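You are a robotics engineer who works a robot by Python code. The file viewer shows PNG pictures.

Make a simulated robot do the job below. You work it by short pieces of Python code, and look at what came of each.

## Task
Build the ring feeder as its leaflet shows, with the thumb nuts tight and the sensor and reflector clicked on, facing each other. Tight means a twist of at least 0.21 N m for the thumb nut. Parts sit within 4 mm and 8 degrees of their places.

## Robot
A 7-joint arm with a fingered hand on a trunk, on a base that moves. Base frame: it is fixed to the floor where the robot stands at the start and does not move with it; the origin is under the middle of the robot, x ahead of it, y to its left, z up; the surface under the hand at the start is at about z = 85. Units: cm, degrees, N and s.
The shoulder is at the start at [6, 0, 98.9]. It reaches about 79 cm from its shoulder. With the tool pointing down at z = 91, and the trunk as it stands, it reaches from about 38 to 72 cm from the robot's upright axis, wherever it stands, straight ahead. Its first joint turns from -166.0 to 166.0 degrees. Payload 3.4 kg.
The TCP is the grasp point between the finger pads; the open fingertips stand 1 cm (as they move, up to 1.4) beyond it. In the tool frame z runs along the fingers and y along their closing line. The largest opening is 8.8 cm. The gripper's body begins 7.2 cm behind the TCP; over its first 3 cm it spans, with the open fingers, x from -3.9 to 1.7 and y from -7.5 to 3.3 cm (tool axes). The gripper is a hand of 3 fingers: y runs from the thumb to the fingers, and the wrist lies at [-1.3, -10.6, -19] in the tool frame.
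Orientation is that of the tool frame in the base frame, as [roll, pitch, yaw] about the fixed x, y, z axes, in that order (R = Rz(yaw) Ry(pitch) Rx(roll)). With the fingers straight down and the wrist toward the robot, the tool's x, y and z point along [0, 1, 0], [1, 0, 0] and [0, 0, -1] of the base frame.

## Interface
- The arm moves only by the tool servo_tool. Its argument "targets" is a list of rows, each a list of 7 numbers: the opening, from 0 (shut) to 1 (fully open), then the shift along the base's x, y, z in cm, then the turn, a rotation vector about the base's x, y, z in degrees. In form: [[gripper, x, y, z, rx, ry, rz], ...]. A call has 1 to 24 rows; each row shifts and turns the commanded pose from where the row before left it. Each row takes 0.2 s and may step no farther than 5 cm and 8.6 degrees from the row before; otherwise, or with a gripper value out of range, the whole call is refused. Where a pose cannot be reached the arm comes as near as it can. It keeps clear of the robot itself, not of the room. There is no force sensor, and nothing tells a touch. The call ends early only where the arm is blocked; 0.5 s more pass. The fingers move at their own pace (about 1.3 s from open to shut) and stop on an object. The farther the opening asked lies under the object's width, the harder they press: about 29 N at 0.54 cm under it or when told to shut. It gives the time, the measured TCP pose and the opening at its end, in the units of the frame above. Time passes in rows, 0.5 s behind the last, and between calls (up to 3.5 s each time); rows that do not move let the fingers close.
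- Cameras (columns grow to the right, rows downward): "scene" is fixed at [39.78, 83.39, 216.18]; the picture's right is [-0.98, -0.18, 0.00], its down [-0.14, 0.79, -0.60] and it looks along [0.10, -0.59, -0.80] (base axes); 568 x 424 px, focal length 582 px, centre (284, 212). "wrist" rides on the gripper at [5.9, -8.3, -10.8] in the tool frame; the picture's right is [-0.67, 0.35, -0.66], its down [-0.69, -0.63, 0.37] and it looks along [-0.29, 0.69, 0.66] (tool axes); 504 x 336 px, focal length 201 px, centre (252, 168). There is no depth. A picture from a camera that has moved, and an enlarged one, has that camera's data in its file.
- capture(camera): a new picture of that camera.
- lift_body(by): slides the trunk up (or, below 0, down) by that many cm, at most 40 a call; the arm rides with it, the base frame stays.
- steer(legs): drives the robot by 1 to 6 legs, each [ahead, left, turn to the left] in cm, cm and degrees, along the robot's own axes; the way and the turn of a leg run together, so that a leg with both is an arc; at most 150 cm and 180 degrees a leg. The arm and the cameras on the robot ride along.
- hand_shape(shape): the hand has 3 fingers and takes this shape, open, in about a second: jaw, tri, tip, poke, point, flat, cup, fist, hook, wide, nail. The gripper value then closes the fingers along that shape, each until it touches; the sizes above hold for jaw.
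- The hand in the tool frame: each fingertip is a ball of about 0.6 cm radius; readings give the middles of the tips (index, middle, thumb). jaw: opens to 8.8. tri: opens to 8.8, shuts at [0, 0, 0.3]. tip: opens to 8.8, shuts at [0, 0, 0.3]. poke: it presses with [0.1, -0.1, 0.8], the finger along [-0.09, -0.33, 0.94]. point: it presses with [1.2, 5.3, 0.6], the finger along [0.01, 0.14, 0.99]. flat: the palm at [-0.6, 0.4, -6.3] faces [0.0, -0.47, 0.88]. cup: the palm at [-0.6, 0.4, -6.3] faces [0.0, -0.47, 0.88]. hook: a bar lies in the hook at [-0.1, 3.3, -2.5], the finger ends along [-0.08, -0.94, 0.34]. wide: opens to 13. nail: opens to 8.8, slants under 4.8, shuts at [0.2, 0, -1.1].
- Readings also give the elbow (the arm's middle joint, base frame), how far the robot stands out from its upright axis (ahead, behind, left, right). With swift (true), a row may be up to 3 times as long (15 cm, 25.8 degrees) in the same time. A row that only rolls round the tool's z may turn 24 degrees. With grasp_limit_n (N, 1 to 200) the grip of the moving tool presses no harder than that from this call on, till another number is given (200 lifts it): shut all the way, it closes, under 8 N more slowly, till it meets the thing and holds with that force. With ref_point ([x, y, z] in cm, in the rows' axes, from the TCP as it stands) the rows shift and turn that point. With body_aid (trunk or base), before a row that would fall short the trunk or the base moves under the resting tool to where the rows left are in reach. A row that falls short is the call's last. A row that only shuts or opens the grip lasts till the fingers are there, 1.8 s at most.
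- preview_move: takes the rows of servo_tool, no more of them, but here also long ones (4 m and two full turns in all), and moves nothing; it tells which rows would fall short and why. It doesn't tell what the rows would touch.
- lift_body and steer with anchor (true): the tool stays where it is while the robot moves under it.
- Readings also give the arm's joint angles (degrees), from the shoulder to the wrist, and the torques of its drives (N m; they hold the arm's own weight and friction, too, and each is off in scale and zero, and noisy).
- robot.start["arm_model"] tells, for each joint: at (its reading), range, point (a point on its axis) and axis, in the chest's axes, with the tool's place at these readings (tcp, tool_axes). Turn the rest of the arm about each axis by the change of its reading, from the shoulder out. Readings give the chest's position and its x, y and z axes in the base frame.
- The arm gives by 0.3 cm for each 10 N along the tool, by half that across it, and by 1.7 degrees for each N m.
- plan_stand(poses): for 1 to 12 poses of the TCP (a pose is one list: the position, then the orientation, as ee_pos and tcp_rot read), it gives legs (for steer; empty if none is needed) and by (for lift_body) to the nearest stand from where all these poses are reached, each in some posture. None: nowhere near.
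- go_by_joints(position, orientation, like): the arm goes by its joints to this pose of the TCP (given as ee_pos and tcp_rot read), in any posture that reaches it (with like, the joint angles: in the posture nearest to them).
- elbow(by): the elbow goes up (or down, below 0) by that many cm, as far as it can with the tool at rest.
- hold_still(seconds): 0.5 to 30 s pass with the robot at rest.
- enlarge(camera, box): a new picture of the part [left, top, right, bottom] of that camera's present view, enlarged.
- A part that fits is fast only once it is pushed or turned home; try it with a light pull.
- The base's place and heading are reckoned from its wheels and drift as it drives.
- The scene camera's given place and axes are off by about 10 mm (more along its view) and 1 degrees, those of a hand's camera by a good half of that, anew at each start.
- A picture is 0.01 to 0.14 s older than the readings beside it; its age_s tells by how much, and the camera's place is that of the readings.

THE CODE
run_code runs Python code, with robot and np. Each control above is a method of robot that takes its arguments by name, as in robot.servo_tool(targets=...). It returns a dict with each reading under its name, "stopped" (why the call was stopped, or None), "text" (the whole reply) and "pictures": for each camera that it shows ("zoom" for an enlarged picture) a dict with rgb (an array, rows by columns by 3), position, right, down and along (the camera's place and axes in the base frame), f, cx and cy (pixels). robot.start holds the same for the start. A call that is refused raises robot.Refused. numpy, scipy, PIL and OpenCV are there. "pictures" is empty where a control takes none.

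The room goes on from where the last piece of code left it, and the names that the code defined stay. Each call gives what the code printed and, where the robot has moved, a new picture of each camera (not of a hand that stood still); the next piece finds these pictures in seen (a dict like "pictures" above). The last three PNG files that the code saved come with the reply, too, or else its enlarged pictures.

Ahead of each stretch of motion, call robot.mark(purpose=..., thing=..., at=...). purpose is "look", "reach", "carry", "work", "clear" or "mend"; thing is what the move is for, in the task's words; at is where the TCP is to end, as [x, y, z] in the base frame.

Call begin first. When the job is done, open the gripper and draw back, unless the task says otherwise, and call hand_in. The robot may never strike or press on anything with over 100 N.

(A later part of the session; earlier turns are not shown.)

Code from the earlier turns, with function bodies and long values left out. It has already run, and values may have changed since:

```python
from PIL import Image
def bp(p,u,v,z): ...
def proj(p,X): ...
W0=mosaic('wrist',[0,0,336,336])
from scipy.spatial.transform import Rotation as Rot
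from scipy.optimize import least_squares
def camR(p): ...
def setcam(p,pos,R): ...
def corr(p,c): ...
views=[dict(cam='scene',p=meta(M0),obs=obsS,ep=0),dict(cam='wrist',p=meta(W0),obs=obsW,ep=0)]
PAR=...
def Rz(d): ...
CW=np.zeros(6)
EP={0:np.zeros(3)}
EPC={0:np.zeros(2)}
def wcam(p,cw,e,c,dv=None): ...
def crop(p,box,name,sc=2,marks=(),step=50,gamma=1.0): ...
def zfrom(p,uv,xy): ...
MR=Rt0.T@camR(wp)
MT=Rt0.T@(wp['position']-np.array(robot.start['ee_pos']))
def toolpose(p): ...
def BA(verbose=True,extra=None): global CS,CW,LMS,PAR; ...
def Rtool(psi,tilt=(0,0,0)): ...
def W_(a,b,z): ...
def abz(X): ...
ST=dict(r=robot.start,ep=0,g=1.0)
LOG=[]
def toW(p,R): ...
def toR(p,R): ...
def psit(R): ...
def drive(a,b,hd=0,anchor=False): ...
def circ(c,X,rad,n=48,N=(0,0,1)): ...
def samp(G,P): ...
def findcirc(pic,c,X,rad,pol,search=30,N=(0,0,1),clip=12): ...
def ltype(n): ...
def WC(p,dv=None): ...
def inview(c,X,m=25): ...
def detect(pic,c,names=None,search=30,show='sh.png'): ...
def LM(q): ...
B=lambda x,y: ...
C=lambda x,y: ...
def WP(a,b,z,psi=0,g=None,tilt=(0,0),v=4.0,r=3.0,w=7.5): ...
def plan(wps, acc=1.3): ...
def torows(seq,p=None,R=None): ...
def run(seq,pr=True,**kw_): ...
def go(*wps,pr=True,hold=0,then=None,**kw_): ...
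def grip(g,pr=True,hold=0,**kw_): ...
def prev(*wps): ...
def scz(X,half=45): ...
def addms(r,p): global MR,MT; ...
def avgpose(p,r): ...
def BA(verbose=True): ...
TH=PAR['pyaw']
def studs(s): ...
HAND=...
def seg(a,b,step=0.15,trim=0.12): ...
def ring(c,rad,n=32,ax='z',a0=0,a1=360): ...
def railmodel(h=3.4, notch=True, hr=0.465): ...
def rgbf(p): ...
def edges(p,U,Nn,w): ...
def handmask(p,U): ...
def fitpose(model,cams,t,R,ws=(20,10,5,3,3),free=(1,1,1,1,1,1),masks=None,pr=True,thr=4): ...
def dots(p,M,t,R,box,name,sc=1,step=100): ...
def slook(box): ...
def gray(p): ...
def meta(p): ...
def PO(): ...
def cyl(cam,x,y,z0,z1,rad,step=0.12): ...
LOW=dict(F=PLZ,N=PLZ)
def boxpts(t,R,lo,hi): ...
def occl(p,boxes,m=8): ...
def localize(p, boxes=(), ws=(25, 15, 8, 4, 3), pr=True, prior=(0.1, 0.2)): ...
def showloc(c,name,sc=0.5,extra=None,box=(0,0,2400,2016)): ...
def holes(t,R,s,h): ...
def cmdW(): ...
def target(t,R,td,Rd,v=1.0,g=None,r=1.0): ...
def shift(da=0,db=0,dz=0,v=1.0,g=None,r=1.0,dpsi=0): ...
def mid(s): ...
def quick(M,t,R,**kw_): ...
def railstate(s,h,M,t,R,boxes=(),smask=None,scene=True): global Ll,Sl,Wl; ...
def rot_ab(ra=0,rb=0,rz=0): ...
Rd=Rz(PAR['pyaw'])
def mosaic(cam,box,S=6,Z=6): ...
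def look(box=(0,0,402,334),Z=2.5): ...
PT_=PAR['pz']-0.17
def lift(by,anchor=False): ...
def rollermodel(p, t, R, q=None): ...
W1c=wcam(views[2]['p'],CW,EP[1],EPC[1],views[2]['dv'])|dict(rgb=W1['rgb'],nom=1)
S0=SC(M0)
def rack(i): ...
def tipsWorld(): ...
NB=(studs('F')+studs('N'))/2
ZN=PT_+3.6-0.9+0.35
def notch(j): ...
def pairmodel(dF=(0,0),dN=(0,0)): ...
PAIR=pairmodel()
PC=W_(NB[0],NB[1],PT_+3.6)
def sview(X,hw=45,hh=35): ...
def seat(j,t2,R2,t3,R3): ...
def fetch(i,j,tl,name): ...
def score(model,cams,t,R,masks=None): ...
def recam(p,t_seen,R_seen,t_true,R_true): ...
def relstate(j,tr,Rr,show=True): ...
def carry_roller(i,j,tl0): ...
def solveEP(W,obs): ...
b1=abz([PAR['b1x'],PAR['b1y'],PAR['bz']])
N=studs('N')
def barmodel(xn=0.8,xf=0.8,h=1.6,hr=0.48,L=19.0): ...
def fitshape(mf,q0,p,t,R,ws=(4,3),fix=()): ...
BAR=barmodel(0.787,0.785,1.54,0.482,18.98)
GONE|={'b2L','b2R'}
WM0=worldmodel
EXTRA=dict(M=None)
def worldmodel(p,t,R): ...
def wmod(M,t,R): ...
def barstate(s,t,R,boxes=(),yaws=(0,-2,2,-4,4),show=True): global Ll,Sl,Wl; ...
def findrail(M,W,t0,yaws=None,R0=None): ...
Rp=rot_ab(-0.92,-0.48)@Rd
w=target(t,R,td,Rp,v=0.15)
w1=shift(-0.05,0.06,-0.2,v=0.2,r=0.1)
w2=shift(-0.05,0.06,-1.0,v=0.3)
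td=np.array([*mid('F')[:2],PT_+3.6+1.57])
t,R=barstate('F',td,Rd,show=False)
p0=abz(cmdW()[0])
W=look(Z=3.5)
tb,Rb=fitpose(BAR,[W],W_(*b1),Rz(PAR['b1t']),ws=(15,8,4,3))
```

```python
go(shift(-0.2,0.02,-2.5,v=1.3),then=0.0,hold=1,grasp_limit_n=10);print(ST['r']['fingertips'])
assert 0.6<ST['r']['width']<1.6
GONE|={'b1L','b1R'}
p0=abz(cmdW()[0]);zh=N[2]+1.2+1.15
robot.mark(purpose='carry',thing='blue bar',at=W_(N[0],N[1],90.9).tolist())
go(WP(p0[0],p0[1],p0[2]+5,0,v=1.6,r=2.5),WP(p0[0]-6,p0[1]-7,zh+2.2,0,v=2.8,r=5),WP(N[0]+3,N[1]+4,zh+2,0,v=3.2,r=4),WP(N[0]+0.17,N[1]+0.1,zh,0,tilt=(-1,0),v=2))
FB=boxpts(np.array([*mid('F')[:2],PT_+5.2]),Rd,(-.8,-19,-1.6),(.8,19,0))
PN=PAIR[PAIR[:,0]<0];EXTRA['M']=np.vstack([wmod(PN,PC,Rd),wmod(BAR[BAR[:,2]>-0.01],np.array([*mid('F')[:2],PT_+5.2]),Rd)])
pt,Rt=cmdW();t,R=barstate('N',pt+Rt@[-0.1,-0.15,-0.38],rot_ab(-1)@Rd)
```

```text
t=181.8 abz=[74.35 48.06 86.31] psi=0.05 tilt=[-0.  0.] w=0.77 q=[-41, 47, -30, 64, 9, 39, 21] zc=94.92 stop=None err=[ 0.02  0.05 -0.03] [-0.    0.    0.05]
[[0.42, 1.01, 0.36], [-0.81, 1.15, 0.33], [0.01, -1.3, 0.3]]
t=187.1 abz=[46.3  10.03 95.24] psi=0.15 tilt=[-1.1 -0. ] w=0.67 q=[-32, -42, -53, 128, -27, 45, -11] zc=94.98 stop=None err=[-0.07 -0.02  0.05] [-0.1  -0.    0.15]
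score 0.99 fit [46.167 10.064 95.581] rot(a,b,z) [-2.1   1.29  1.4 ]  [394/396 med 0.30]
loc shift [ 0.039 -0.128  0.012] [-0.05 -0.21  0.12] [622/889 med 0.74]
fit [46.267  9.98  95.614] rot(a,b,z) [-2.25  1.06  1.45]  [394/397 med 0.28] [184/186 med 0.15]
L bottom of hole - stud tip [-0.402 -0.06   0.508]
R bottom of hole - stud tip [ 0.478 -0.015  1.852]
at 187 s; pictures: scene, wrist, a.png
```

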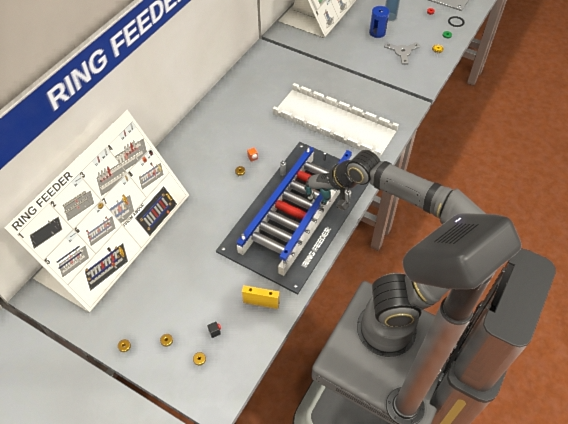

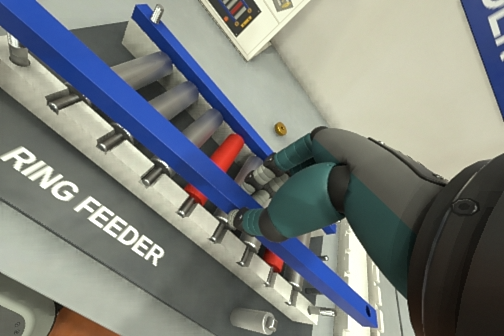

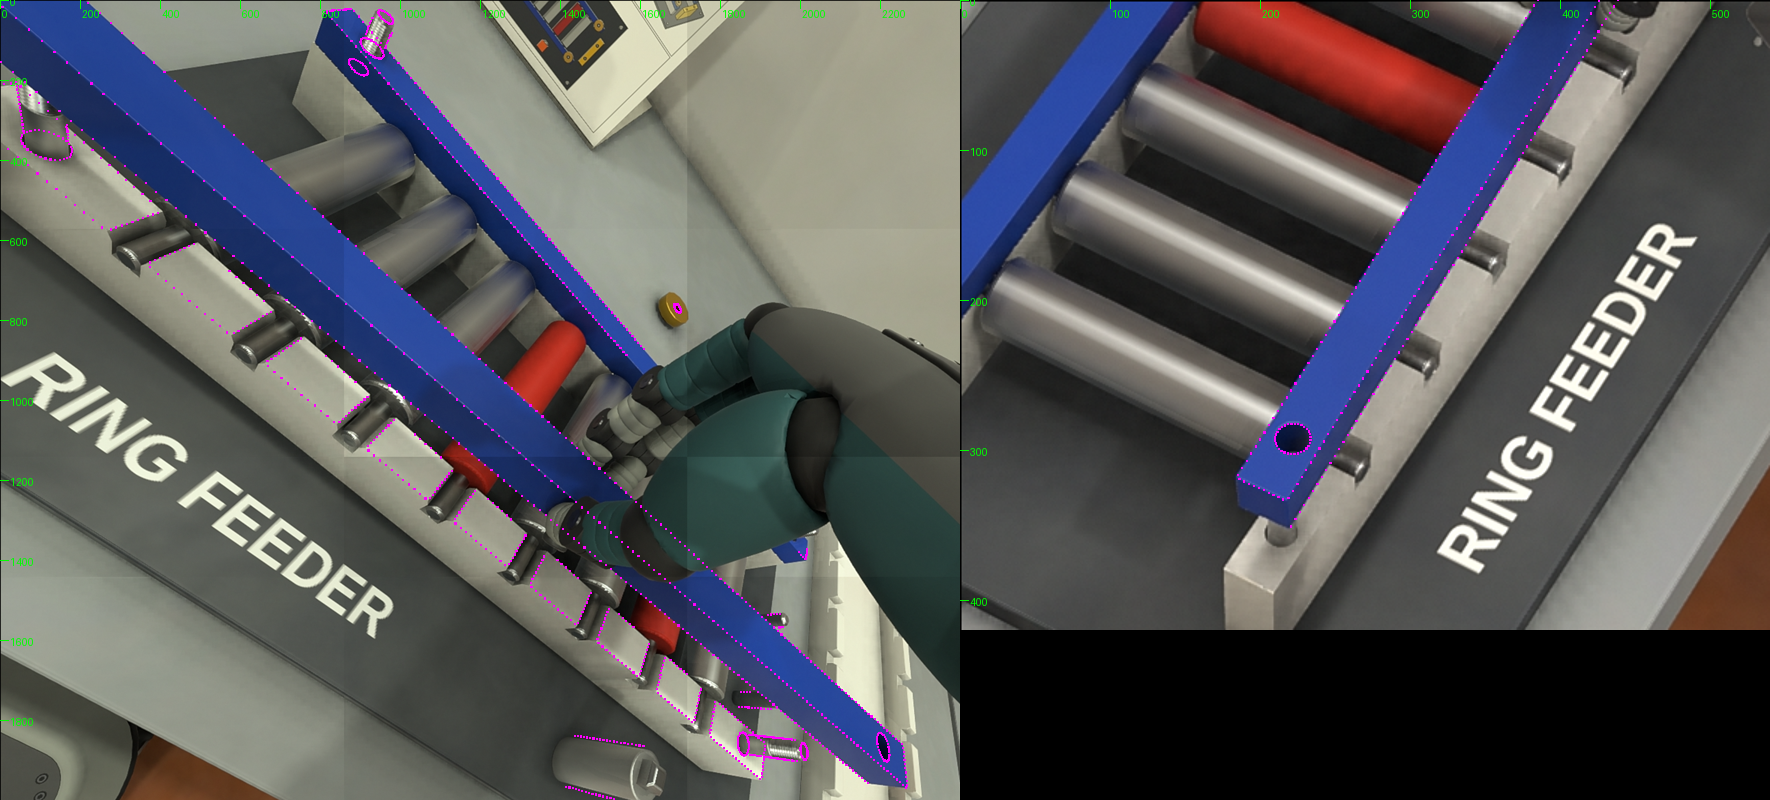

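```python
go(shift(0.40,0.03,-0.12,v=0.22,r=0.08),shift(0.40,0.03,-1.0,v=0.4))
t,R=barstate('N',t+Rz(TH)@[0.4,0.03,-1.0],R,show=False)
```

```text
t=188.7 abz=[46.84 10.1  94.27] psi=0.35 tilt=[-1.1  -0.01] w=0.67 q=[-33, -41, -55, 129, -27, 43, -11] zc=94.98 stop=None err=[0.07 0.02 0.08] [-0.1  -0.    0.35]
score 0.98 fit [46.698 10.208 94.57 ] rot(a,b,z) [-2.07  1.46  1.5 ]  [393/395 med 0.27]
loc shift [-0.038 -0.112 -0.136] [-0.04 -0.26  0.02] [586/784 med 0.66]
fit [46.735 10.086 94.444] rot(a,b,z) [-2.22  1.14  1.44]  [395/397 med 0.31] [186/186 med 0.16]
L bottom of hole - stud tip [ 0.067  0.047 -0.652]
R bottom of hole - stud tip [0.943 0.091 0.672]
at 189 s; pictures: scene, wrist, z.png
```

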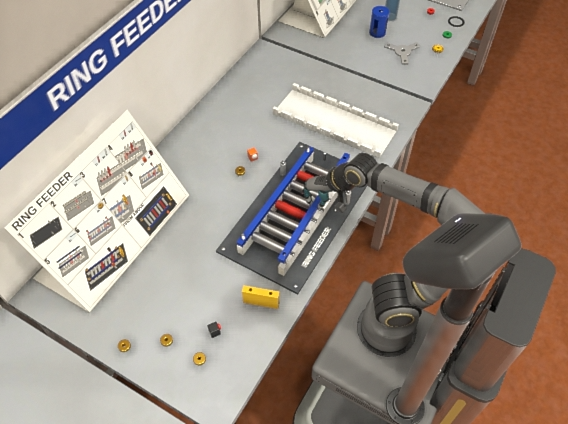

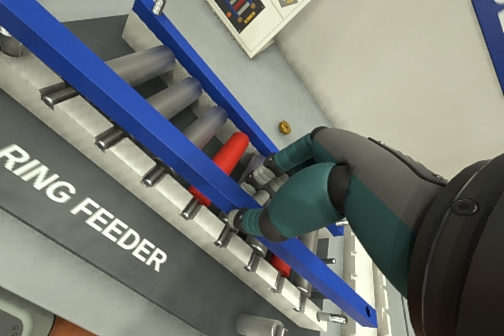

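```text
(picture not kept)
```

```python
td=mid('N')+[0,0,t[2]-0.2-mid('N')[2]];Rp=rot_ab(-2.0,0)@Rd
w=target(t,R,td,Rp,v=0.2);w['w']=0.6
go(w)
t,R=barstate('N',td,Rp,show=False)
```

```text
t=190.5 abz=[46.27  9.91 93.93] psi=-1.54 tilt=[-0.63 -1.18] w=0.67 q=[-21, -35, -49, 131, -14, 39, -21] zc=94.88 stop=None err=[ 0.03 -0.05 -0.06] [ 0.16 -0.04 -0.11]
score 0.97 fit [46.048 10.009 94.226] rot(a,b,z) [-1.52  0.42 -0.39]  [387/396 med 0.21]
loc shift [ 0.033 -0.053  0.016] [-0.03 -0.19  0.07] [502/699 med 0.61]
fit [46.136  9.964 94.257] rot(a,b,z) [-1.62  0.17 -0.37]  [387/395 med 0.25] [185/186 med 0.17]
L bottom of hole - stud tip [ 0.041 -0.047 -0.664]
R bottom of hole - stud tip [-0.178 -0.025  0.308]
at 190 s; pictures: scene, wrist, z.png
```

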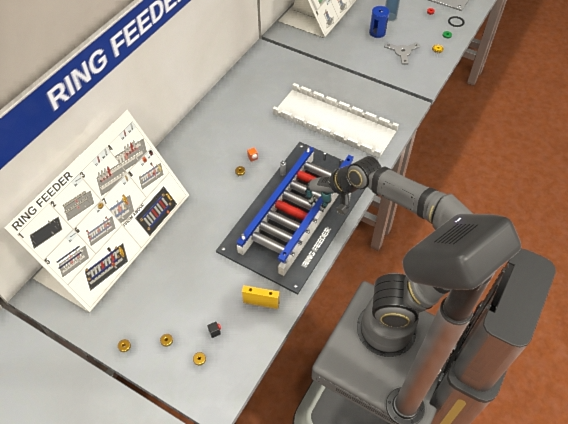

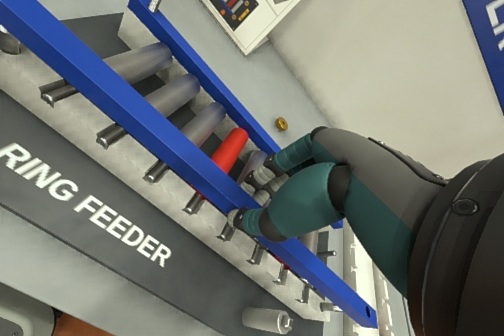

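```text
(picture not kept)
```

```python
w1=shift(0.1,0.02,-0.08,v=0.1,r=0.05);w2=shift(0.1,0.02,-0.9,v=0.35);w2['R']=rot_ab(1.0,0,0.2)@w2['R'];w2['w']=0.6
go(w1,w2)
t,R=barstate('N',t+Rz(TH)@[0.1,0.02,-0.9],rot_ab(-0.6)@Rd,show=False)
```

```text
t=191.9 abz=[46.25  9.98 93.08] psi=-1.35 tilt=[ 0.07 -1.3 ] w=0.7 q=[-22, -35, -51, 132, -13, 37, -22] zc=94.88 stop=None err=[-0.08  0.01 -0.01] [-0.14 -0.16 -0.11]
score 0.98 fit [46.111 10.071 93.445] rot(a,b,z) [-1.79 -0.24 -0.2 ]  [392/396 med 0.20]
loc shift [ 0.056 -0.096 -0.042] [-0.06 -0.23  0.16] [431/584 med 0.46]
fit [46.241  9.991 93.423] rot(a,b,z) [-1.93 -0.48 -0.1 ]  [392/398 med 0.21] [178/186 med 0.12]
L bottom of hole - stud tip [ 0.087 -0.031 -1.59 ]
R bottom of hole - stud tip [ 0.022 -0.004 -0.433]
at 192 s; pictures: scene, wrist, z.png
```

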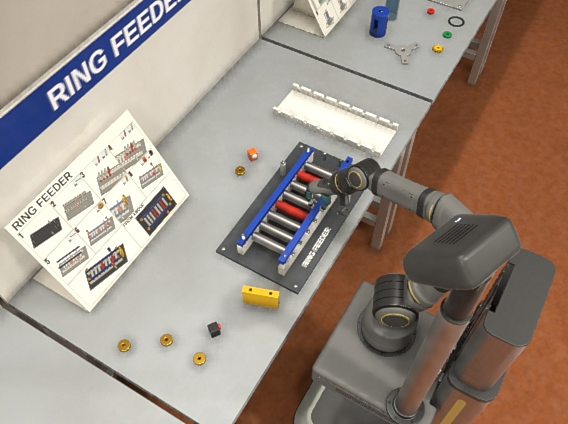

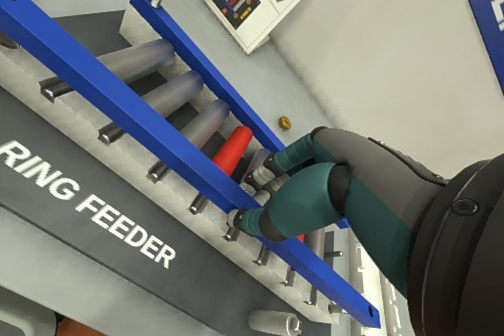

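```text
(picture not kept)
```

```python
td=np.array([*mid('N')[:2],PT_+3.6+1.57])
go(target(t,R,td+[0,0,1.2],Rd,v=0.6,r=0.3),target(t,R,td,Rd,v=0.7))
W=look(Z=3.5);t,R=findrail(BAR,W,td,R0=Rd)
for l in LOG[-14:]: print(l['time_s'],np.round(l['joint angles']).astype(int).tolist(),l['joint torques'])
for l in LOG:
    if 18<l['time_s']<25.2: print(l['time_s'],l['joint torques'])
Image.new('RGB',(8,8)).save('z.png')
```

```text
t=193.0 abz=[46.29  9.91 90.82] psi=-0.86 tilt=[ 2.09 -0.73] w=0.7 q=[-26, -34, -57, 133, -11, 35, -25] zc=94.89 stop=None err=[-0.   -0.04 -0.08] [-0.05 -0.08  0.29]
score 0.97 fit [46.123  9.961 91.211] rot(a,b,z) [ 0.11 -0.3  -0.09]  [387/398 med 0.20]
164.2 [-33, 52, -29, 56, 16, 41, 12] [-0.02, -13.39, -1.99, -4.79, -0.02, -0.54, 0.05]
168.9 [-10, 4, -40, 105, 28, 42, -46] [-0.39, -5.86, 0.05, -5.11, 0.26, -0.43, 0.08]
170.3 [-10, 3, -40, 108, 29, 40, -47] [0.12, -6.07, -0.1, -5.08, 0.36, -0.37, -0.02]
171.4 [-10, 4, -40, 107, 32, 41, -50] [0.51, -6.06, -0.4, -5.54, 0.37, -0.25, 0.0]
172.9 [-8, 6, -39, 108, 36, 40, -53] [0.49, -6.13, -0.58, -5.59, 0.38, -0.2, 0.0]
174.0 [-8, 7, -39, 110, 39, 38, -56] [0.25, -6.29, -0.45, -5.0, 0.35, -0.33, 0.02]
175.4 [-8, 7, -39, 110, 38, 38, -56] [0.18, -6.43, -0.56, -4.86, 0.25, -0.22, 0.04]
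179.5 [-40, 46, -30, 60, 9, 43, 20] [-0.33, -13.25, -2.15, -4.68, -0.1, -0.54, -0.03]
181.8 [-41, 47, -30, 64, 9, 39, 21] [0.11, -12.47, -2.01, -4.73, -0.1, -0.46, 0.03]
187.1 [-32, -42, -53, 128, -27, 45, -11] [0.41, 1.96, 3.42, -4.46, 0.11, -0.62, 0.08]
188.7 [-33, -41, -55, 129, -27, 43, -11] [-0.02, 1.21, 2.72, -4.58, 0.09, -0.53, 0.01]
190.5 [-21, -35, -49, 131, -14, 39, -21] [0.5, -0.09, 2.44, -4.73, 0.1, -0.5, 0.03]
191.9 [-22, -35, -51, 132, -13, 37, -22] [0.46, 0.19, 2.25, -4.66, 0.13, -0.48, -0.01]
193.0 [-26, -34, -57, 133, -11, 35, -25] [0.6, 0.73, 1.48, -3.88, -0.11, -0.37, -0.02]
18.4 [-0.03, -8.1, -0.04, -7.06, -0.42, -0.71, 0.08]
19.1 [0.03, -7.97, -0.09, -7.14, -0.43, -0.67, 0.08]
20.9 [0.24, -7.93, -0.19, -7.17, -0.47, -0.71, 0.1]
21.6 [-0.24, -7.98, 0.2, -7.23, -0.55, -0.51, 0.1]
22.1 [-0.02, -8.57, -0.03, -6.65, -0.49, -0.61, 0.04]
22.6 [-0.02, -8.44, 0.01, -6.91, -0.51, -0.59, 0.06]
23.1 [0.03, -8.31, 0.03, -7.03, -0.51, -0.57, 0.08]
23.6 [-0.06, -8.2, -0.24, -6.81, -0.49, -0.56, 0.07]
24.1 [0.07, -8.32, -0.28, -7.0, -0.49, -0.57, 0.11]
24.6 [0.23, -8.34, -0.03, -6.95, -0.49, -0.56, 0.09]
25.1 [0.05, -8.25, -0.03, -6.95, -0.5, -0.55, 0.04]
at 193 s; pictures: scene, wrist, z.png
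```

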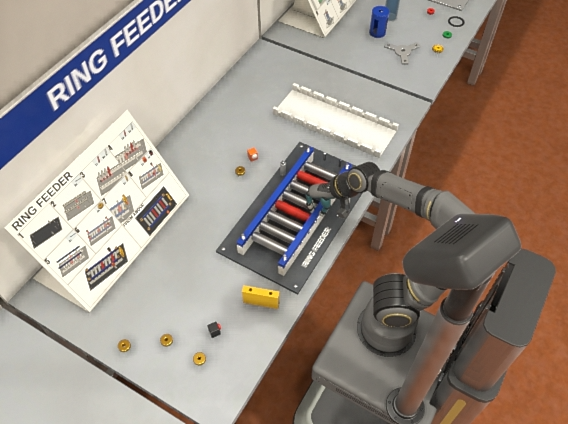

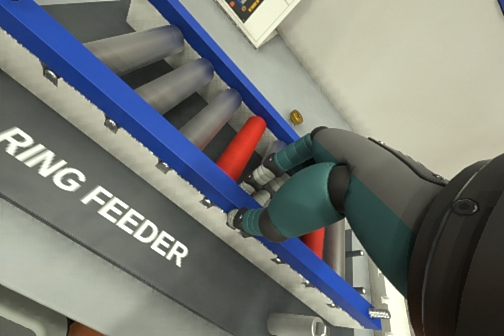

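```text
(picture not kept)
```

```python
LOW['N']=5.2
STUD={n:abz(LMS['tip'+n]) for n in ('FL','NL','FR','NR')};NUT=[abz(LMS[f'nut{i}']) for i in range(4)];print(STUD,NUT)
import re
def prevposes(poses):
    seq=[(*toR(W_(a,b,z),Rtool(ps)),0.4) for a,b,z,ps in poses];r=robot.preview_move(targets=torows(seq));return r['text'].split('\n')[0]
for n,s in STUD.items():
    for sg in (1,-1):
        poses=[(48,10,98,0),(s[0],s[1],98,0)]+[(s[0],s[1],92.6,sg*a) for a in range(0,220,10)]
        txt=prevposes(poses);m=re.search(r'row (\d+)',txt);print(n,sg,'first short at',sg*10*(int(m.group(1))-3) if m and 'short' in txt else None,txt[:200])
Image.new('RGB',(8,8)).save('z.png')
```

```text
{'FL': array([58.59291611, 27.15836426, 92.83540144]), 'NL': array([46.19959729, 27.15836426, 92.83540144]), 'FR': array([58.59291611, -7.24914437, 92.83540144]), 'NR': array([46.19959729, -7.24914437, 92.83540144])} [array([74.04551247,  5.20810288, 86.49812599]), array([68.62967236, 64.30106279, 86.49812599]), array([60.77522917, 58.11702731, 86.49812599]), array([51.28635431, 57.9715839 , 86.49812599])]
FL 1 first short at 160 would fall short: row 19, 20, 21, 22, 23, 24 (row 19: joint 6 at its end (1 is at the shoulder); short by 0.3 cm and 4.0 degrees; another posture of the arm reaches the last pose; with body_aid the ro
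FL -1 first short at -160 would fall short: row 19, 20, 21, 22, 23, 24 (row 19: joint 6 at its end (1 is at the shoulder); short by 0.1 cm and 8.0 degrees; another posture of the arm reaches the last pose; with body_aid the ro
NL 1 first short at None every row is in reach
NL -1 first short at -210 would fall short: row 24 (row 24: joint 6, 7 at its end (1 is at the shoulder); short by 0.2 cm and 5.0 degrees; another posture of the arm reaches the last pose; with body_aid the robot looks for a p
FR 1 first short at 60 would fall short: row 9, 10, 11, 12, 13, 14, 15, 16, 17, 18, 19, 20, 21, 22, 23, 24 (row 9: the arm is stretched; short by 0.1 cm and 9.0 degrees; the last pose is in reach with the trunk moved by 10.
FR -1 first short at -150 would fall short: row 18, 19, 20, 21, 22, 23, 24 (row 18: joint 3, 6 at its end (1 is at the shoulder); short by 0.1 cm and 8.0 degrees; no clear posture reaches the last pose from here; it does with 
NR 1 first short at 100 would fall short: row 13, 14, 15, 16, 17, 18, 19, 20, 21, 22, 23, 24 (row 13: joint 3, 6 at its end (1 is at the shoulder); short by 0.1 cm and 9.0 degrees; another posture of the arm reaches the last
NR -1 first short at -200 would fall short: row 23, 24 (row 23: joint 6 at its end (1 is at the shoulder); short by 0.1 cm and 8.0 degrees; the last pose is in reach with the trunk moved by 5.0 cm; with body_aid the robot look
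at 193 s; pictures: scene, wrist, z.png
```

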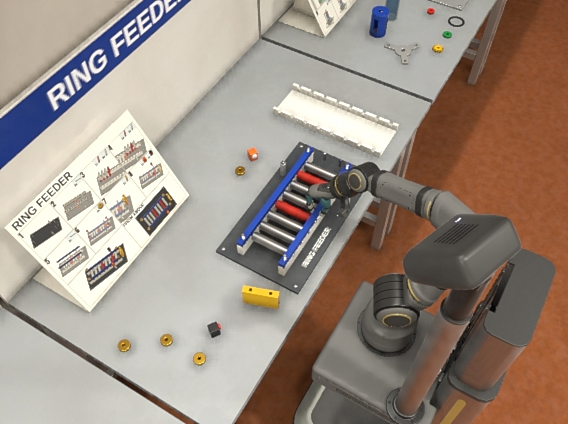

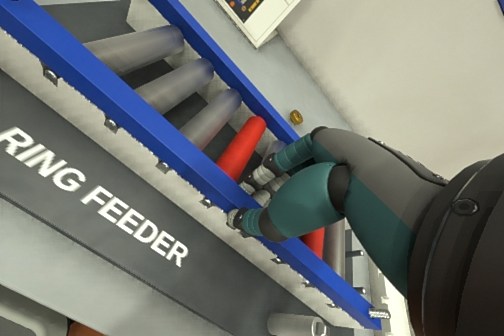

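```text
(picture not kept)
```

```python
NP=dict(r=1.48,h=1.40,hr=0.43)
def nutmodel(p,t,R,q=None):
    # origin: middle of the top face
    q=q or NP;cam=R.T@(p['position']-t);E=[];an=np.radians(np.arange(13)*30);V=q['r']*np.c_[np.cos(an),np.sin(an)]
    face=[(cam[:2]-(V[i]+V[i+1])/2)@(V[i]+V[i+1])>0 for i in range(12)]
    for i in range(12):
        if face[i]: E.append(seg((*V[i],-q['h']+0.03),(*V[i+1],-q['h']+0.03),0.1,0.08))
        k_=0.985;E.append(seg((*V[i]*k_,-0.02 if face[i] else 0),(*V[i+1]*k_,-0.02 if face[i] else 0),0.1,0.08))
        if face[i]!=face[i-1]: E.append(seg((*V[i],-0.1),(*V[i],-q['h']+0.1),0.08,0))
    E.append(ring((0,0,0),q['hr']))
    return np.vstack(E)
def findnut(cams,t0,R0=np.eye(3),free=(1,1,1,0,0,1),masks=None,ws=(20,10,5,3),pr=True):
    res=[]
    for ph in (0,7.5,15,22.5):
        t,R=fitpose(nutmodel,cams,t0,R0@Rz(ph),ws=ws,free=free,masks=masks,pr=False);res.append((score(nutmodel,cams,t,R,masks),t,R))
    sc,t,R=max(res,key=lambda x:x[0].sum());ax=Rz(-TH)@R[:,2]
    if pr: print('nut score',sc.round(2),abz(t).round(3),'axis lean(a,b) deg',np.degrees(ax[:2]).round(2),'phase %.1f'%((np.degrees(np.arctan2(R[1,0],R[0,0]))-TH)%30))
    return t,R
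robot.mark(purpose='clear',thing='blue bar',at=(cmdW()[0]+[0,0,4]).tolist())
grip(0.32,pr=False);p0=abz(cmdW()[0]);nn=NUT[2]
robot.mark(purpose='reach',thing='thumb nut',at=W_(nn[0],nn[1],86.2).tolist())
go(WP(p0[0]+0.5,p0[1],p0[2]+6,0,v=3,r=4),WP(55,36,97.5,25,0.47,r=8),WP(nn[0]-0.7,nn[1]-2,94,44,r=4),WP(nn[0],nn[1],nn[2]+1.8,45,v=3))
W=look(Z=4);tn,Rn=findnut([W],W_(*nn));print(nn,abz(toW(*toolpose(W['nom']))[0]),ST['r']['fingertips'])
dots(W,nutmodel(W,tn,Rn),tn,Rn,np.array([1050,1000,1750,1600]),'a.png',sc=1.6)
```

```text
t=199.6 abz=[60.93 58.06 88.09] psi=44.85 tilt=[-0.28  0.  ] w=4.05 q=[-48, 27, -20, 88, 30, 32, -33] zc=95.01 stop=None err=[ 0.16 -0.05 -0.21] [-0.28 -0.   -0.15]
nut score [0.58] [61.33  58.259 85.855] axis lean(a,b) deg [0. 0.] phase 7.7
[60.77522917 58.11702731 86.49812599] [60.89483784 58.11898047 88.06811213] [[0.47, 2.59, 0.26], [-1.06, 2.72, 0.36], [0.04, -2.66, 0.23]]
at 200 s; pictures: scene, wrist, a.png
```

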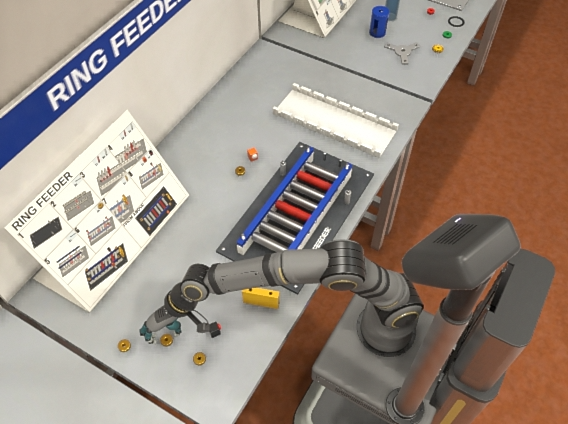

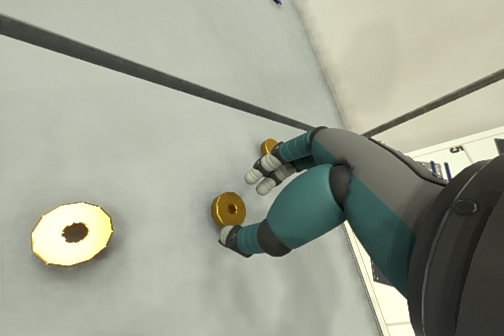

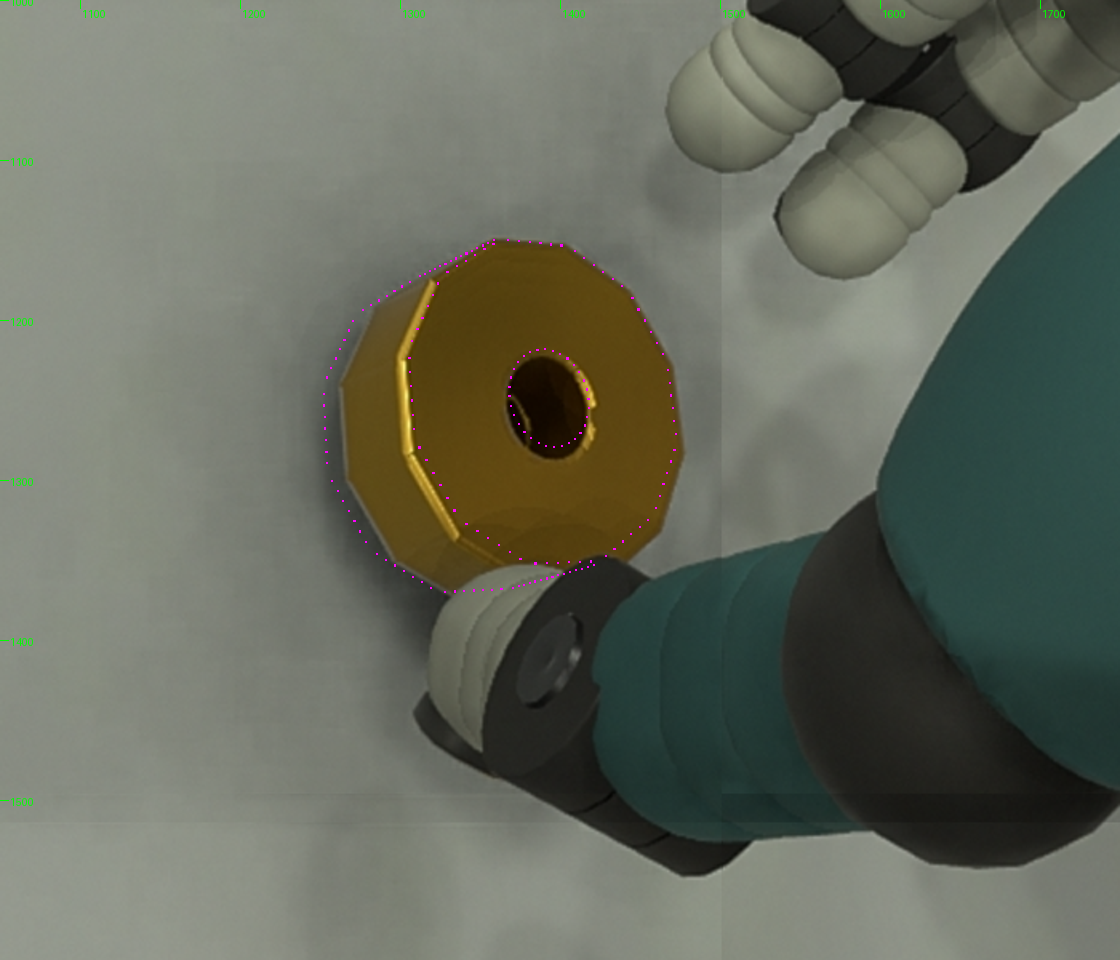

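```python
A=lambda x,y:(1050+x/1.6,1000+y/1.6)
top=[(459,538),(409,453),(402,358),(433,282),(495,239),(567,245),(632,290),(674,367),(684,452),(662,530)]
X=np.array([bp(W,*A(*q),PAR['nz']) for q in top])
s=least_squares(lambda c:np.linalg.norm(X[:,:2]-c[:2],axis=1)-c[2],[*X.mean(0)[:2],1.5]);print(abz([*s.x[:2],0]),s.x[2],s.fun.round(3))
for q,Xt in zip([(394,562),(346,481),(340,383),(373,308)],X): print(zfrom(W,A(*q),Xt))
c=crop(W,[130,1170,730,1650],None,sc=1.5);c2=crop(W0,[1330,560,1430,660],None,sc=7.2)
im=Image.new('RGB',(1620,720));im.paste(c,(0,0));im.paste(c2,(900,0));im.save('a.png')
```

```text
[60.81043229 58.09205358  0.        ] 1.4675312839664607 [-0.005  0.005 -0.003 -0.003  0.005 -0.005  0.009 -0.005 -0.01   0.011]
(np.float64(85.54699611092592), array([-0.6, -2. ]))
(np.float64(85.54268648626885), array([-0.8, -2.2]))
(np.float64(85.57174828623745), array([0.5, 1.2]))
(np.float64(85.59783263109215), array([0.7, 1.4]))
at 200 s; pictures: a.png
```

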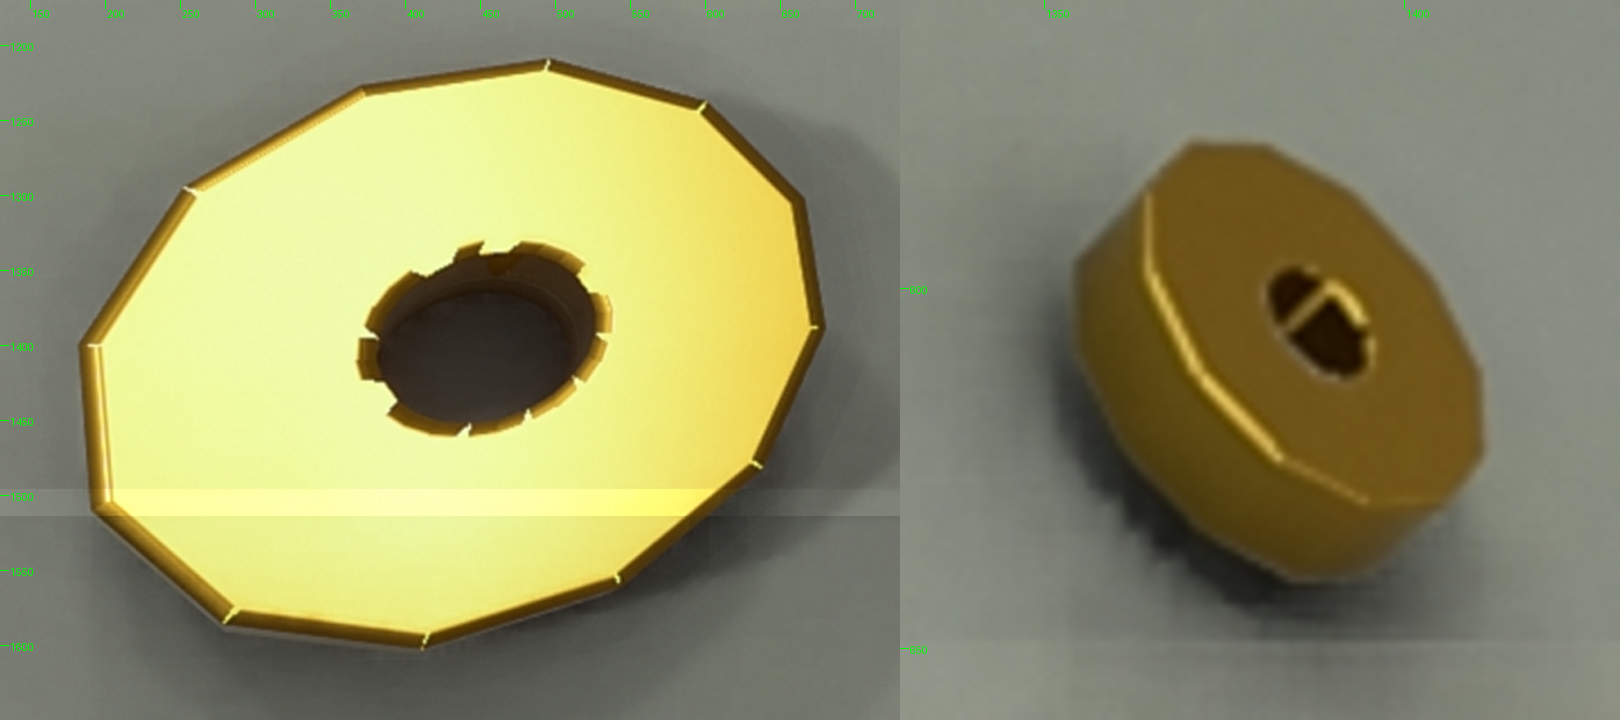

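```python
NP.update(r=1.49,h=0.99,hr=0.42)
tn,Rn=findnut([W],W_(*nn))
def gotool(W,X,local,g=None,v=1.3):
    # way point that puts the tool point `local` on X, by the pose the picture W was taken from
    pt,Rt=toW(*toolpose(W['nom']));p,Rc=cmdW();return dict(p=p+(X-(pt+Rt@np.array(local))),R=Rc,g=g,v=v,r=0.3,w=7.5)
tn,Rn=findnut([W],W_(*nn),free=(1,1,0,0,0,1))
NL_=np.array([-0.12,-0.05,-0.22])
go(gotool(W,tn,NL_),then=0.0,hold=1,grasp_limit_n=12);print(ST['r']['fingertips'])
assert 2.0<ST['r']['width']<3.1
GONE|={'nut2'}
s=STUD['FL'];p0=abz(cmdW()[0]);HN=1.44
robot.mark(purpose='carry',thing='thumb nut',at=W_(s[0],s[1],s[2]+1.2).tolist())
PS=130
off=Rz(-TH)@Rtool(PS)@NL_;zt=s[2]+HN+0.5-off[2]
go(WP(p0[0],p0[1],93,45,v=2.5,r=4),WP(60,44,97.5,80,r=7),WP(s[0]-off[0],s[1]-off[1]+1,zt+2.5,PS,r=2.5),WP(s[0]-off[0],s[1]-off[1],zt,PS,v=2))
Image.new('RGB',(8,8)).save('z.png')
```

```text
nut score [0.86] [60.882 58.098 86.448] axis lean(a,b) deg [0. 0.] phase 5.3
nut score [0.82] [60.854 58.087 86.498] axis lean(a,b) deg [0. 0.] phase 6.7
t=202.2 abz=[60.72 58.24 86.46] psi=44.85 tilt=[-0.21  0.07] w=2.29 q=[-47, 28, -18, 90, 32, 30, -34] zc=95.01 stop=None err=[ 0.03  0.04 -0.05] [-0.21  0.07 -0.15]
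[[0.54, 1.66, 0.34], [-0.95, 1.51, 0.29], [0.1, -1.93, 0.27]]
t=206.1 abz=[58.53 27.14 94.54] psi=130.25 tilt=[-0.06  0.08] w=2.03 q=[-1, 37, -14, 60, 32, 112, -138] zc=95.04 stop=None err=[ 0.06  0.02 -0.02] [-0.07  0.08  0.25]
at 206 s; pictures: scene, wrist, z.png
```

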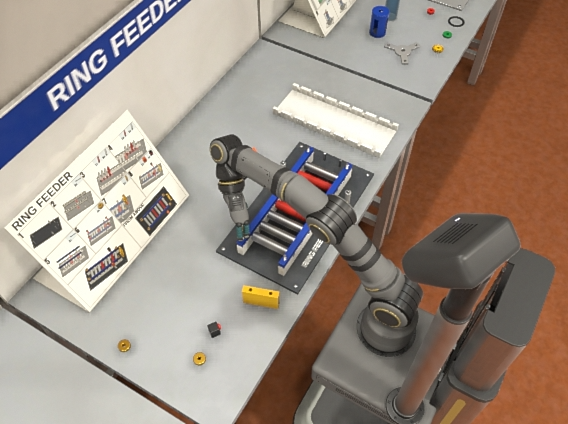

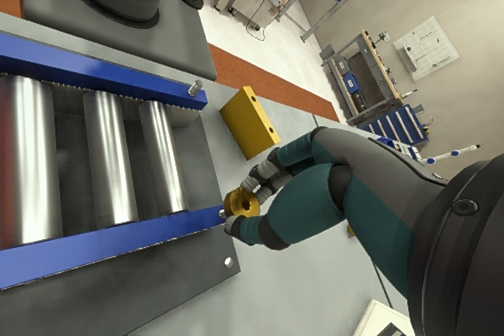

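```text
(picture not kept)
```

```python
print(ST['r']['fingertips'])
BT=[np.array([*mid(s_)[:2],PT_+5.2]) for s_ in 'FN']
EXTRA['M']=np.vstack([wmod(BAR[BAR[:,2]>-0.01],b_,Rd) for b_ in BT])
W=look(Z=4);pt,Rt=toW(*toolpose(W['nom']))
tn,Rn=findnut([W],pt+Rt@[-0.1,-0.15,0.0],free=(1,1,1,1,1,1),ws=(30,20,10,5,3));print(Rt.T@(tn-pt))
Wz=look((205,165,289,250),Z=6);Sv=sview(tn)
c1=dots(Wz,nutmodel(Wz,tn,Rn),tn,Rn,np.array([0,0,504,510]),None,sc=1.7);c2=dots(Sv,nutmodel(Sv,tn,Rn),tn,Rn,np.array([170,110,370,330]),None,sc=4)
im=Image.new('RGB',(857+800,880));im.paste(c1,(0,0));im.paste(c2,(857,0));im.save('a.png')
```

```text
[[0.5, 1.61, 0.3], [-0.97, 1.55, 0.43], [0.1, -1.93, 0.27]]
nut score [0.96] [58.446 27.9   93.566] axis lean(a,b) deg [ 0.57 -2.26] phase 1.3
[-0.46410005  0.66874559  0.94277088]
at 206 s; pictures: a.png
```

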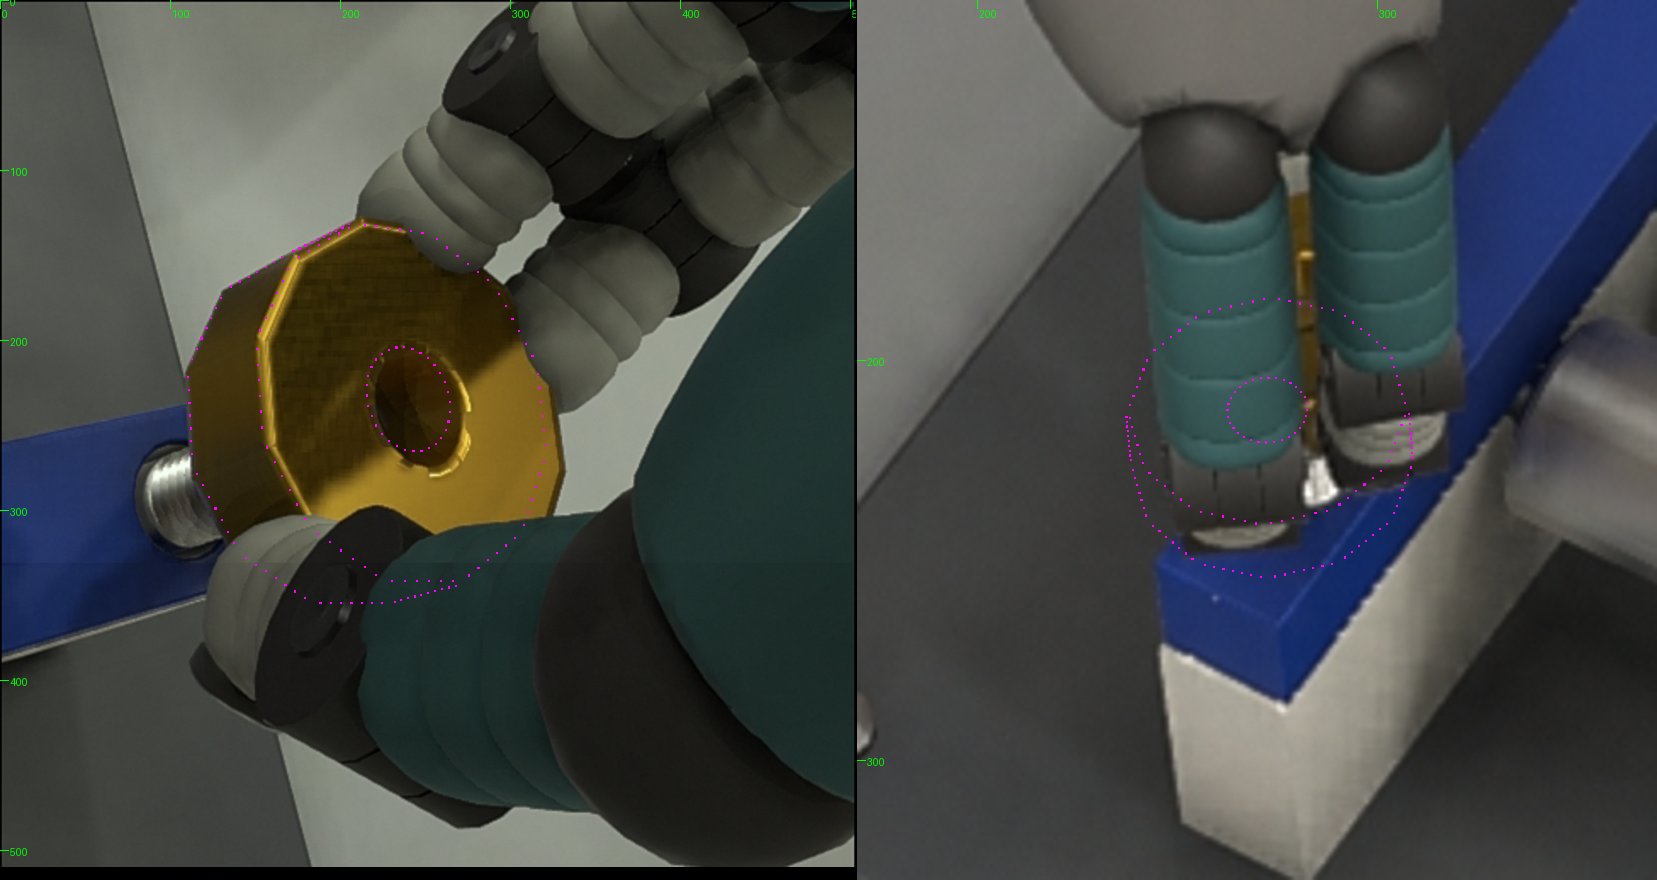

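```python
HAND0=HAND.copy()
HANDN=np.array([(1330,1385),(1340,1330),(1362,1298),(1408,1281),(1455,1276),(1490,1288),(1575,1278),(1590,1252),(1546,1240),(1520,1172),(1495,1162),(1430,1124),(1460,960),(1600,880),(1880,730),(2100,760),(2690,1060),(3024,880),(3024,2016),(2420,2016),(2420,1820),(2060,1350),(1700,1510),(1500,1470)],np.float32)
HAND=HANDN
tn,Rn=findnut([W],pt+Rt@[-0.1,-0.15,0.1],free=(1,1,1,1,1,1),ws=(20,10,5,3));print(Rt.T@(tn-pt))
L=localize(W,[boxpts(tn,Rn,(-1.5,-1.5,-1),(1.5,1.5,0))],prior=(0.05,0.1))
D=camR(L)@camR(W).T;t2=L['position']+D@(tn-W['position']);R2=D@Rn;print('bore bottom - tip',(Rz(-TH)@(t2+R2@[0,0,-HN]-LMS['tipFL'])).round(3))
T=tipsWorld()
c1=dots(Wz,nutmodel(Wz,tn,Rn),tn,Rn,np.array([0,0,504,510]),None,sc=1.7);c2=showloc(L,None,sc=0.43,box=(0,200,2000,2000))
im=Image.new('RGB',(857+860,880));im.paste(c1,(0,0));im.paste(c2,(857,0));im.save('a.png')
```

```text
nut score [0.89] [58.606 27.265 94.382] axis lean(a,b) deg [ 1.02 -0.68] phase 0.8
[-0.1742663   0.08083957  0.12738578]
loc shift [ 0.06  -0.403 -0.146] [ 0.87  0.44 -0.15] [261/431 med 1.05]
bore bottom - tip [-0.021 -0.083  0.131]
at 206 s; pictures: a.png
```

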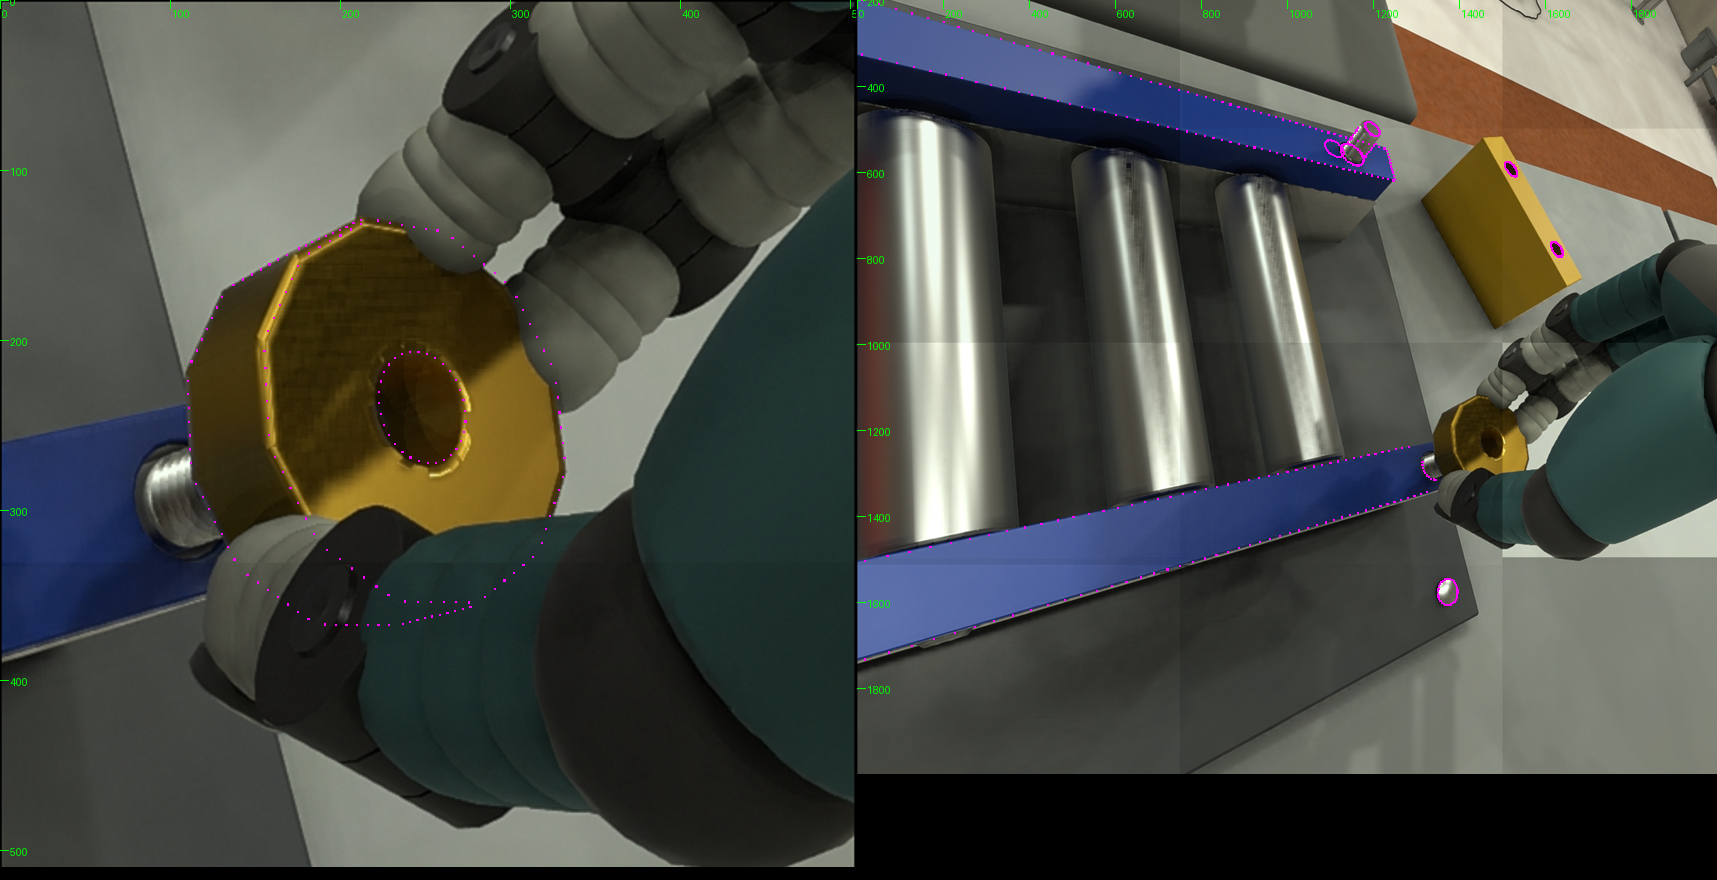

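```python
PL=dict(a=12.5,b=22.5,z=-0.2)
def platemodel(cam,q=None):
    q=q or PL;a,b,z=q['a'],q['b'],q['z'];E=[]
    if cam[0]<a: E.append(seg((a,-b,z),(a,b,z),0.5,0.3))
    if cam[0]>-a: E.append(seg((-a,-b,z),(-a,b,z),0.5,0.3))
    if cam[1]<b: E.append(seg((-a,b,z),(a,b,z),0.5,0.3))
    if cam[1]>-b: E.append(seg((-a,-b,z),(a,-b,z),0.5,0.3))
    return np.vstack(E)
o,Rp=PO();W0c=wcam(views[1]['p'],CW,EP[0],EPC[0],views[1]['dv'])|dict(rgb=W0['rgb'],nom=1);cams=[S0,W0c,W1c];q=np.array([12.5,22.5,-0.2])
for w in (8,4,3):
    data=[]
    for p in cams:
        cam=Rp.T@(p['position']-o);M=platemodel(cam,dict(zip('abz',q)));X=M[:,:3]@Rp.T+o;U=proj(p,X);Tn=proj(p,X+0.01*M[:,3:]@Rp.T)-U;Tn/=np.linalg.norm(Tn,axis=1)[:,None];Nn=np.stack([Tn[:,1],-Tn[:,0]],1)
        H,Wd=p['rgb'].shape[:2];ok=(U[:,0]>4)&(U[:,0]<Wd-4)&(U[:,1]>4)&(U[:,1]<H-4)&((X-p['position'])@p['along']>2)&handmask(p,U);off,st_=edges(p,U[ok],Nn[ok],w)
        data.append((p,M[ok,:3]/[q[0],q[1],1],U[ok]+off[:,None]*Nn[ok],Nn[ok]))
    s_=least_squares(lambda x:np.concatenate([((proj(p,np.c_[M[:,0]*x[0],M[:,1]*x[1],M[:,2]*0+x[2]]@Rp.T+o)-Q)*N_).sum(1) for p,M,Q,N_ in data]),q,loss='cauchy');q=s_.x
print(q,np.median(np.abs(s_.fun)));PL=dict(zip('abz',q))
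def worldmodel(p,t,R):
    cam=R.T@(p['position']-t);M=WM0(p,t,R)
    return np.vstack([M,platemodel(cam)])
ASM=[boxpts(b_,Rd,(-.8,-19,-5.2),(.8,19,0)) for b_ in BT]+[boxpts(W_(NB[0],NB[1],ZN),Rd,(-5.4,-15.2,-1.2),(5.4,15.2,1.2))]
def localize(p,boxes=(),ws=(25,15,8,4,3),pr=True,prior=(0.05,0.1),low=True):
    o,Rp=PO();c=dict(p);mk=occl(p,boxes);mk2=occl(p,ASM,4);rgbf(p);c['_g']=p['_g'];x=np.zeros(6)
    for w in ws:
        M=worldmodel(c,o,Rp);X=M[:,:3]@Rp.T+o;U=proj(c,X);Tn=proj(c,X+0.01*M[:,3:]@Rp.T)-U;Tn/=np.linalg.norm(Tn,axis=1)[:,None]+1e-12;Nn=np.stack([Tn[:,1],-Tn[:,0]],1)
        H,W=p['rgb'].shape[:2];ok=(U[:,0]>4)&(U[:,0]<W-4)&(U[:,1]>4)&(U[:,1]<H-4)&((X-c['position'])@c['along']>2)
        ok[ok]=handmask(c,U[ok]);ok[ok]=mk(M[ok],U[ok]);lo=ok&(M[:,2]<1.0);ok[lo]=mk2(M[lo],U[lo]) if lo.any() else []
        off,st=edges(c,U[ok],Nn[ok],w);g=st>3;Q=(U[ok]+off[:,None]*Nn[ok])[g];N2=Nn[ok][g];X2=X[ok][g];sg=max(0.8,w/8)
        def res(y):
            e=((proj(corr(p,y),X2)-Q)*N2).sum(1)/sg;return np.r_[np.sign(e)*np.sqrt(np.log1p(e**2)),2*y[:3]/prior[0],2*y[3:]/prior[1]]
        s=least_squares(res,x);x=s.x;c=corr(p,x)
    e=((proj(c,X2)-Q)*N2).sum(1)
    if pr: print('loc shift',(Rz(-TH)@(c['position']-p['position'])).round(3),(Rz(-TH)@camR(p)@x[3:]).round(2),f"[{(np.abs(e)<2*sg).sum()}/{ok.sum()} med {np.median(np.abs(e)):.2f}]")
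    c['used']=X[ok];return c
def toolfrom(L):  # tool pose (world) from a corrected wrist camera
    Rc=MR@Rot.from_rotvec(np.radians(CW[3:])).as_matrix();tc=MT+MR@CW[:3];R=camR(L)@Rc.T;return L['position']-R@tc,R
L=localize(W,[boxpts(tn,Rn,(-1.5,-1.5,-1),(1.5,1.5,0))]);pl,Rl=toolfrom(L)
for loc_ in ([-0.12,-0.06,-0.02],[-0.174,0.08,0.127]): print((Rz(-TH)@(pl+Rl@loc_+[0,0,-HN]-LMS['tipFL'])).round(3))
Lz=setcam(Wz,L['position'],camR(L));o,Rp=PO();M=worldmodel(Lz,o,Rp)
c1=dots(Lz,np.vstack([M,ring(Rp.T@(LMS['tipFL']-o)-[0,0,1.57],0.4)]),o,Rp,np.array([0,0,504,510]),None,sc=1.7);c2=showloc(L,None,sc=0.43,box=(0,200,2000,2000))
im=Image.new('RGB',(857+860,880));im.paste(c1,(0,0));im.paste(c2,(857,0));im.save('a.png')
```

```text
[12.47155212 22.46506876 -0.22864706] 0.09760236977631928
loc shift [ 0.01  -0.09   0.025] [-0.04  0.06  0.07] [164/228 med 0.54]
[ 0.048 -0.134  0.274]
[-0.002  0.008  0.127]
at 206 s; pictures: a.png
```

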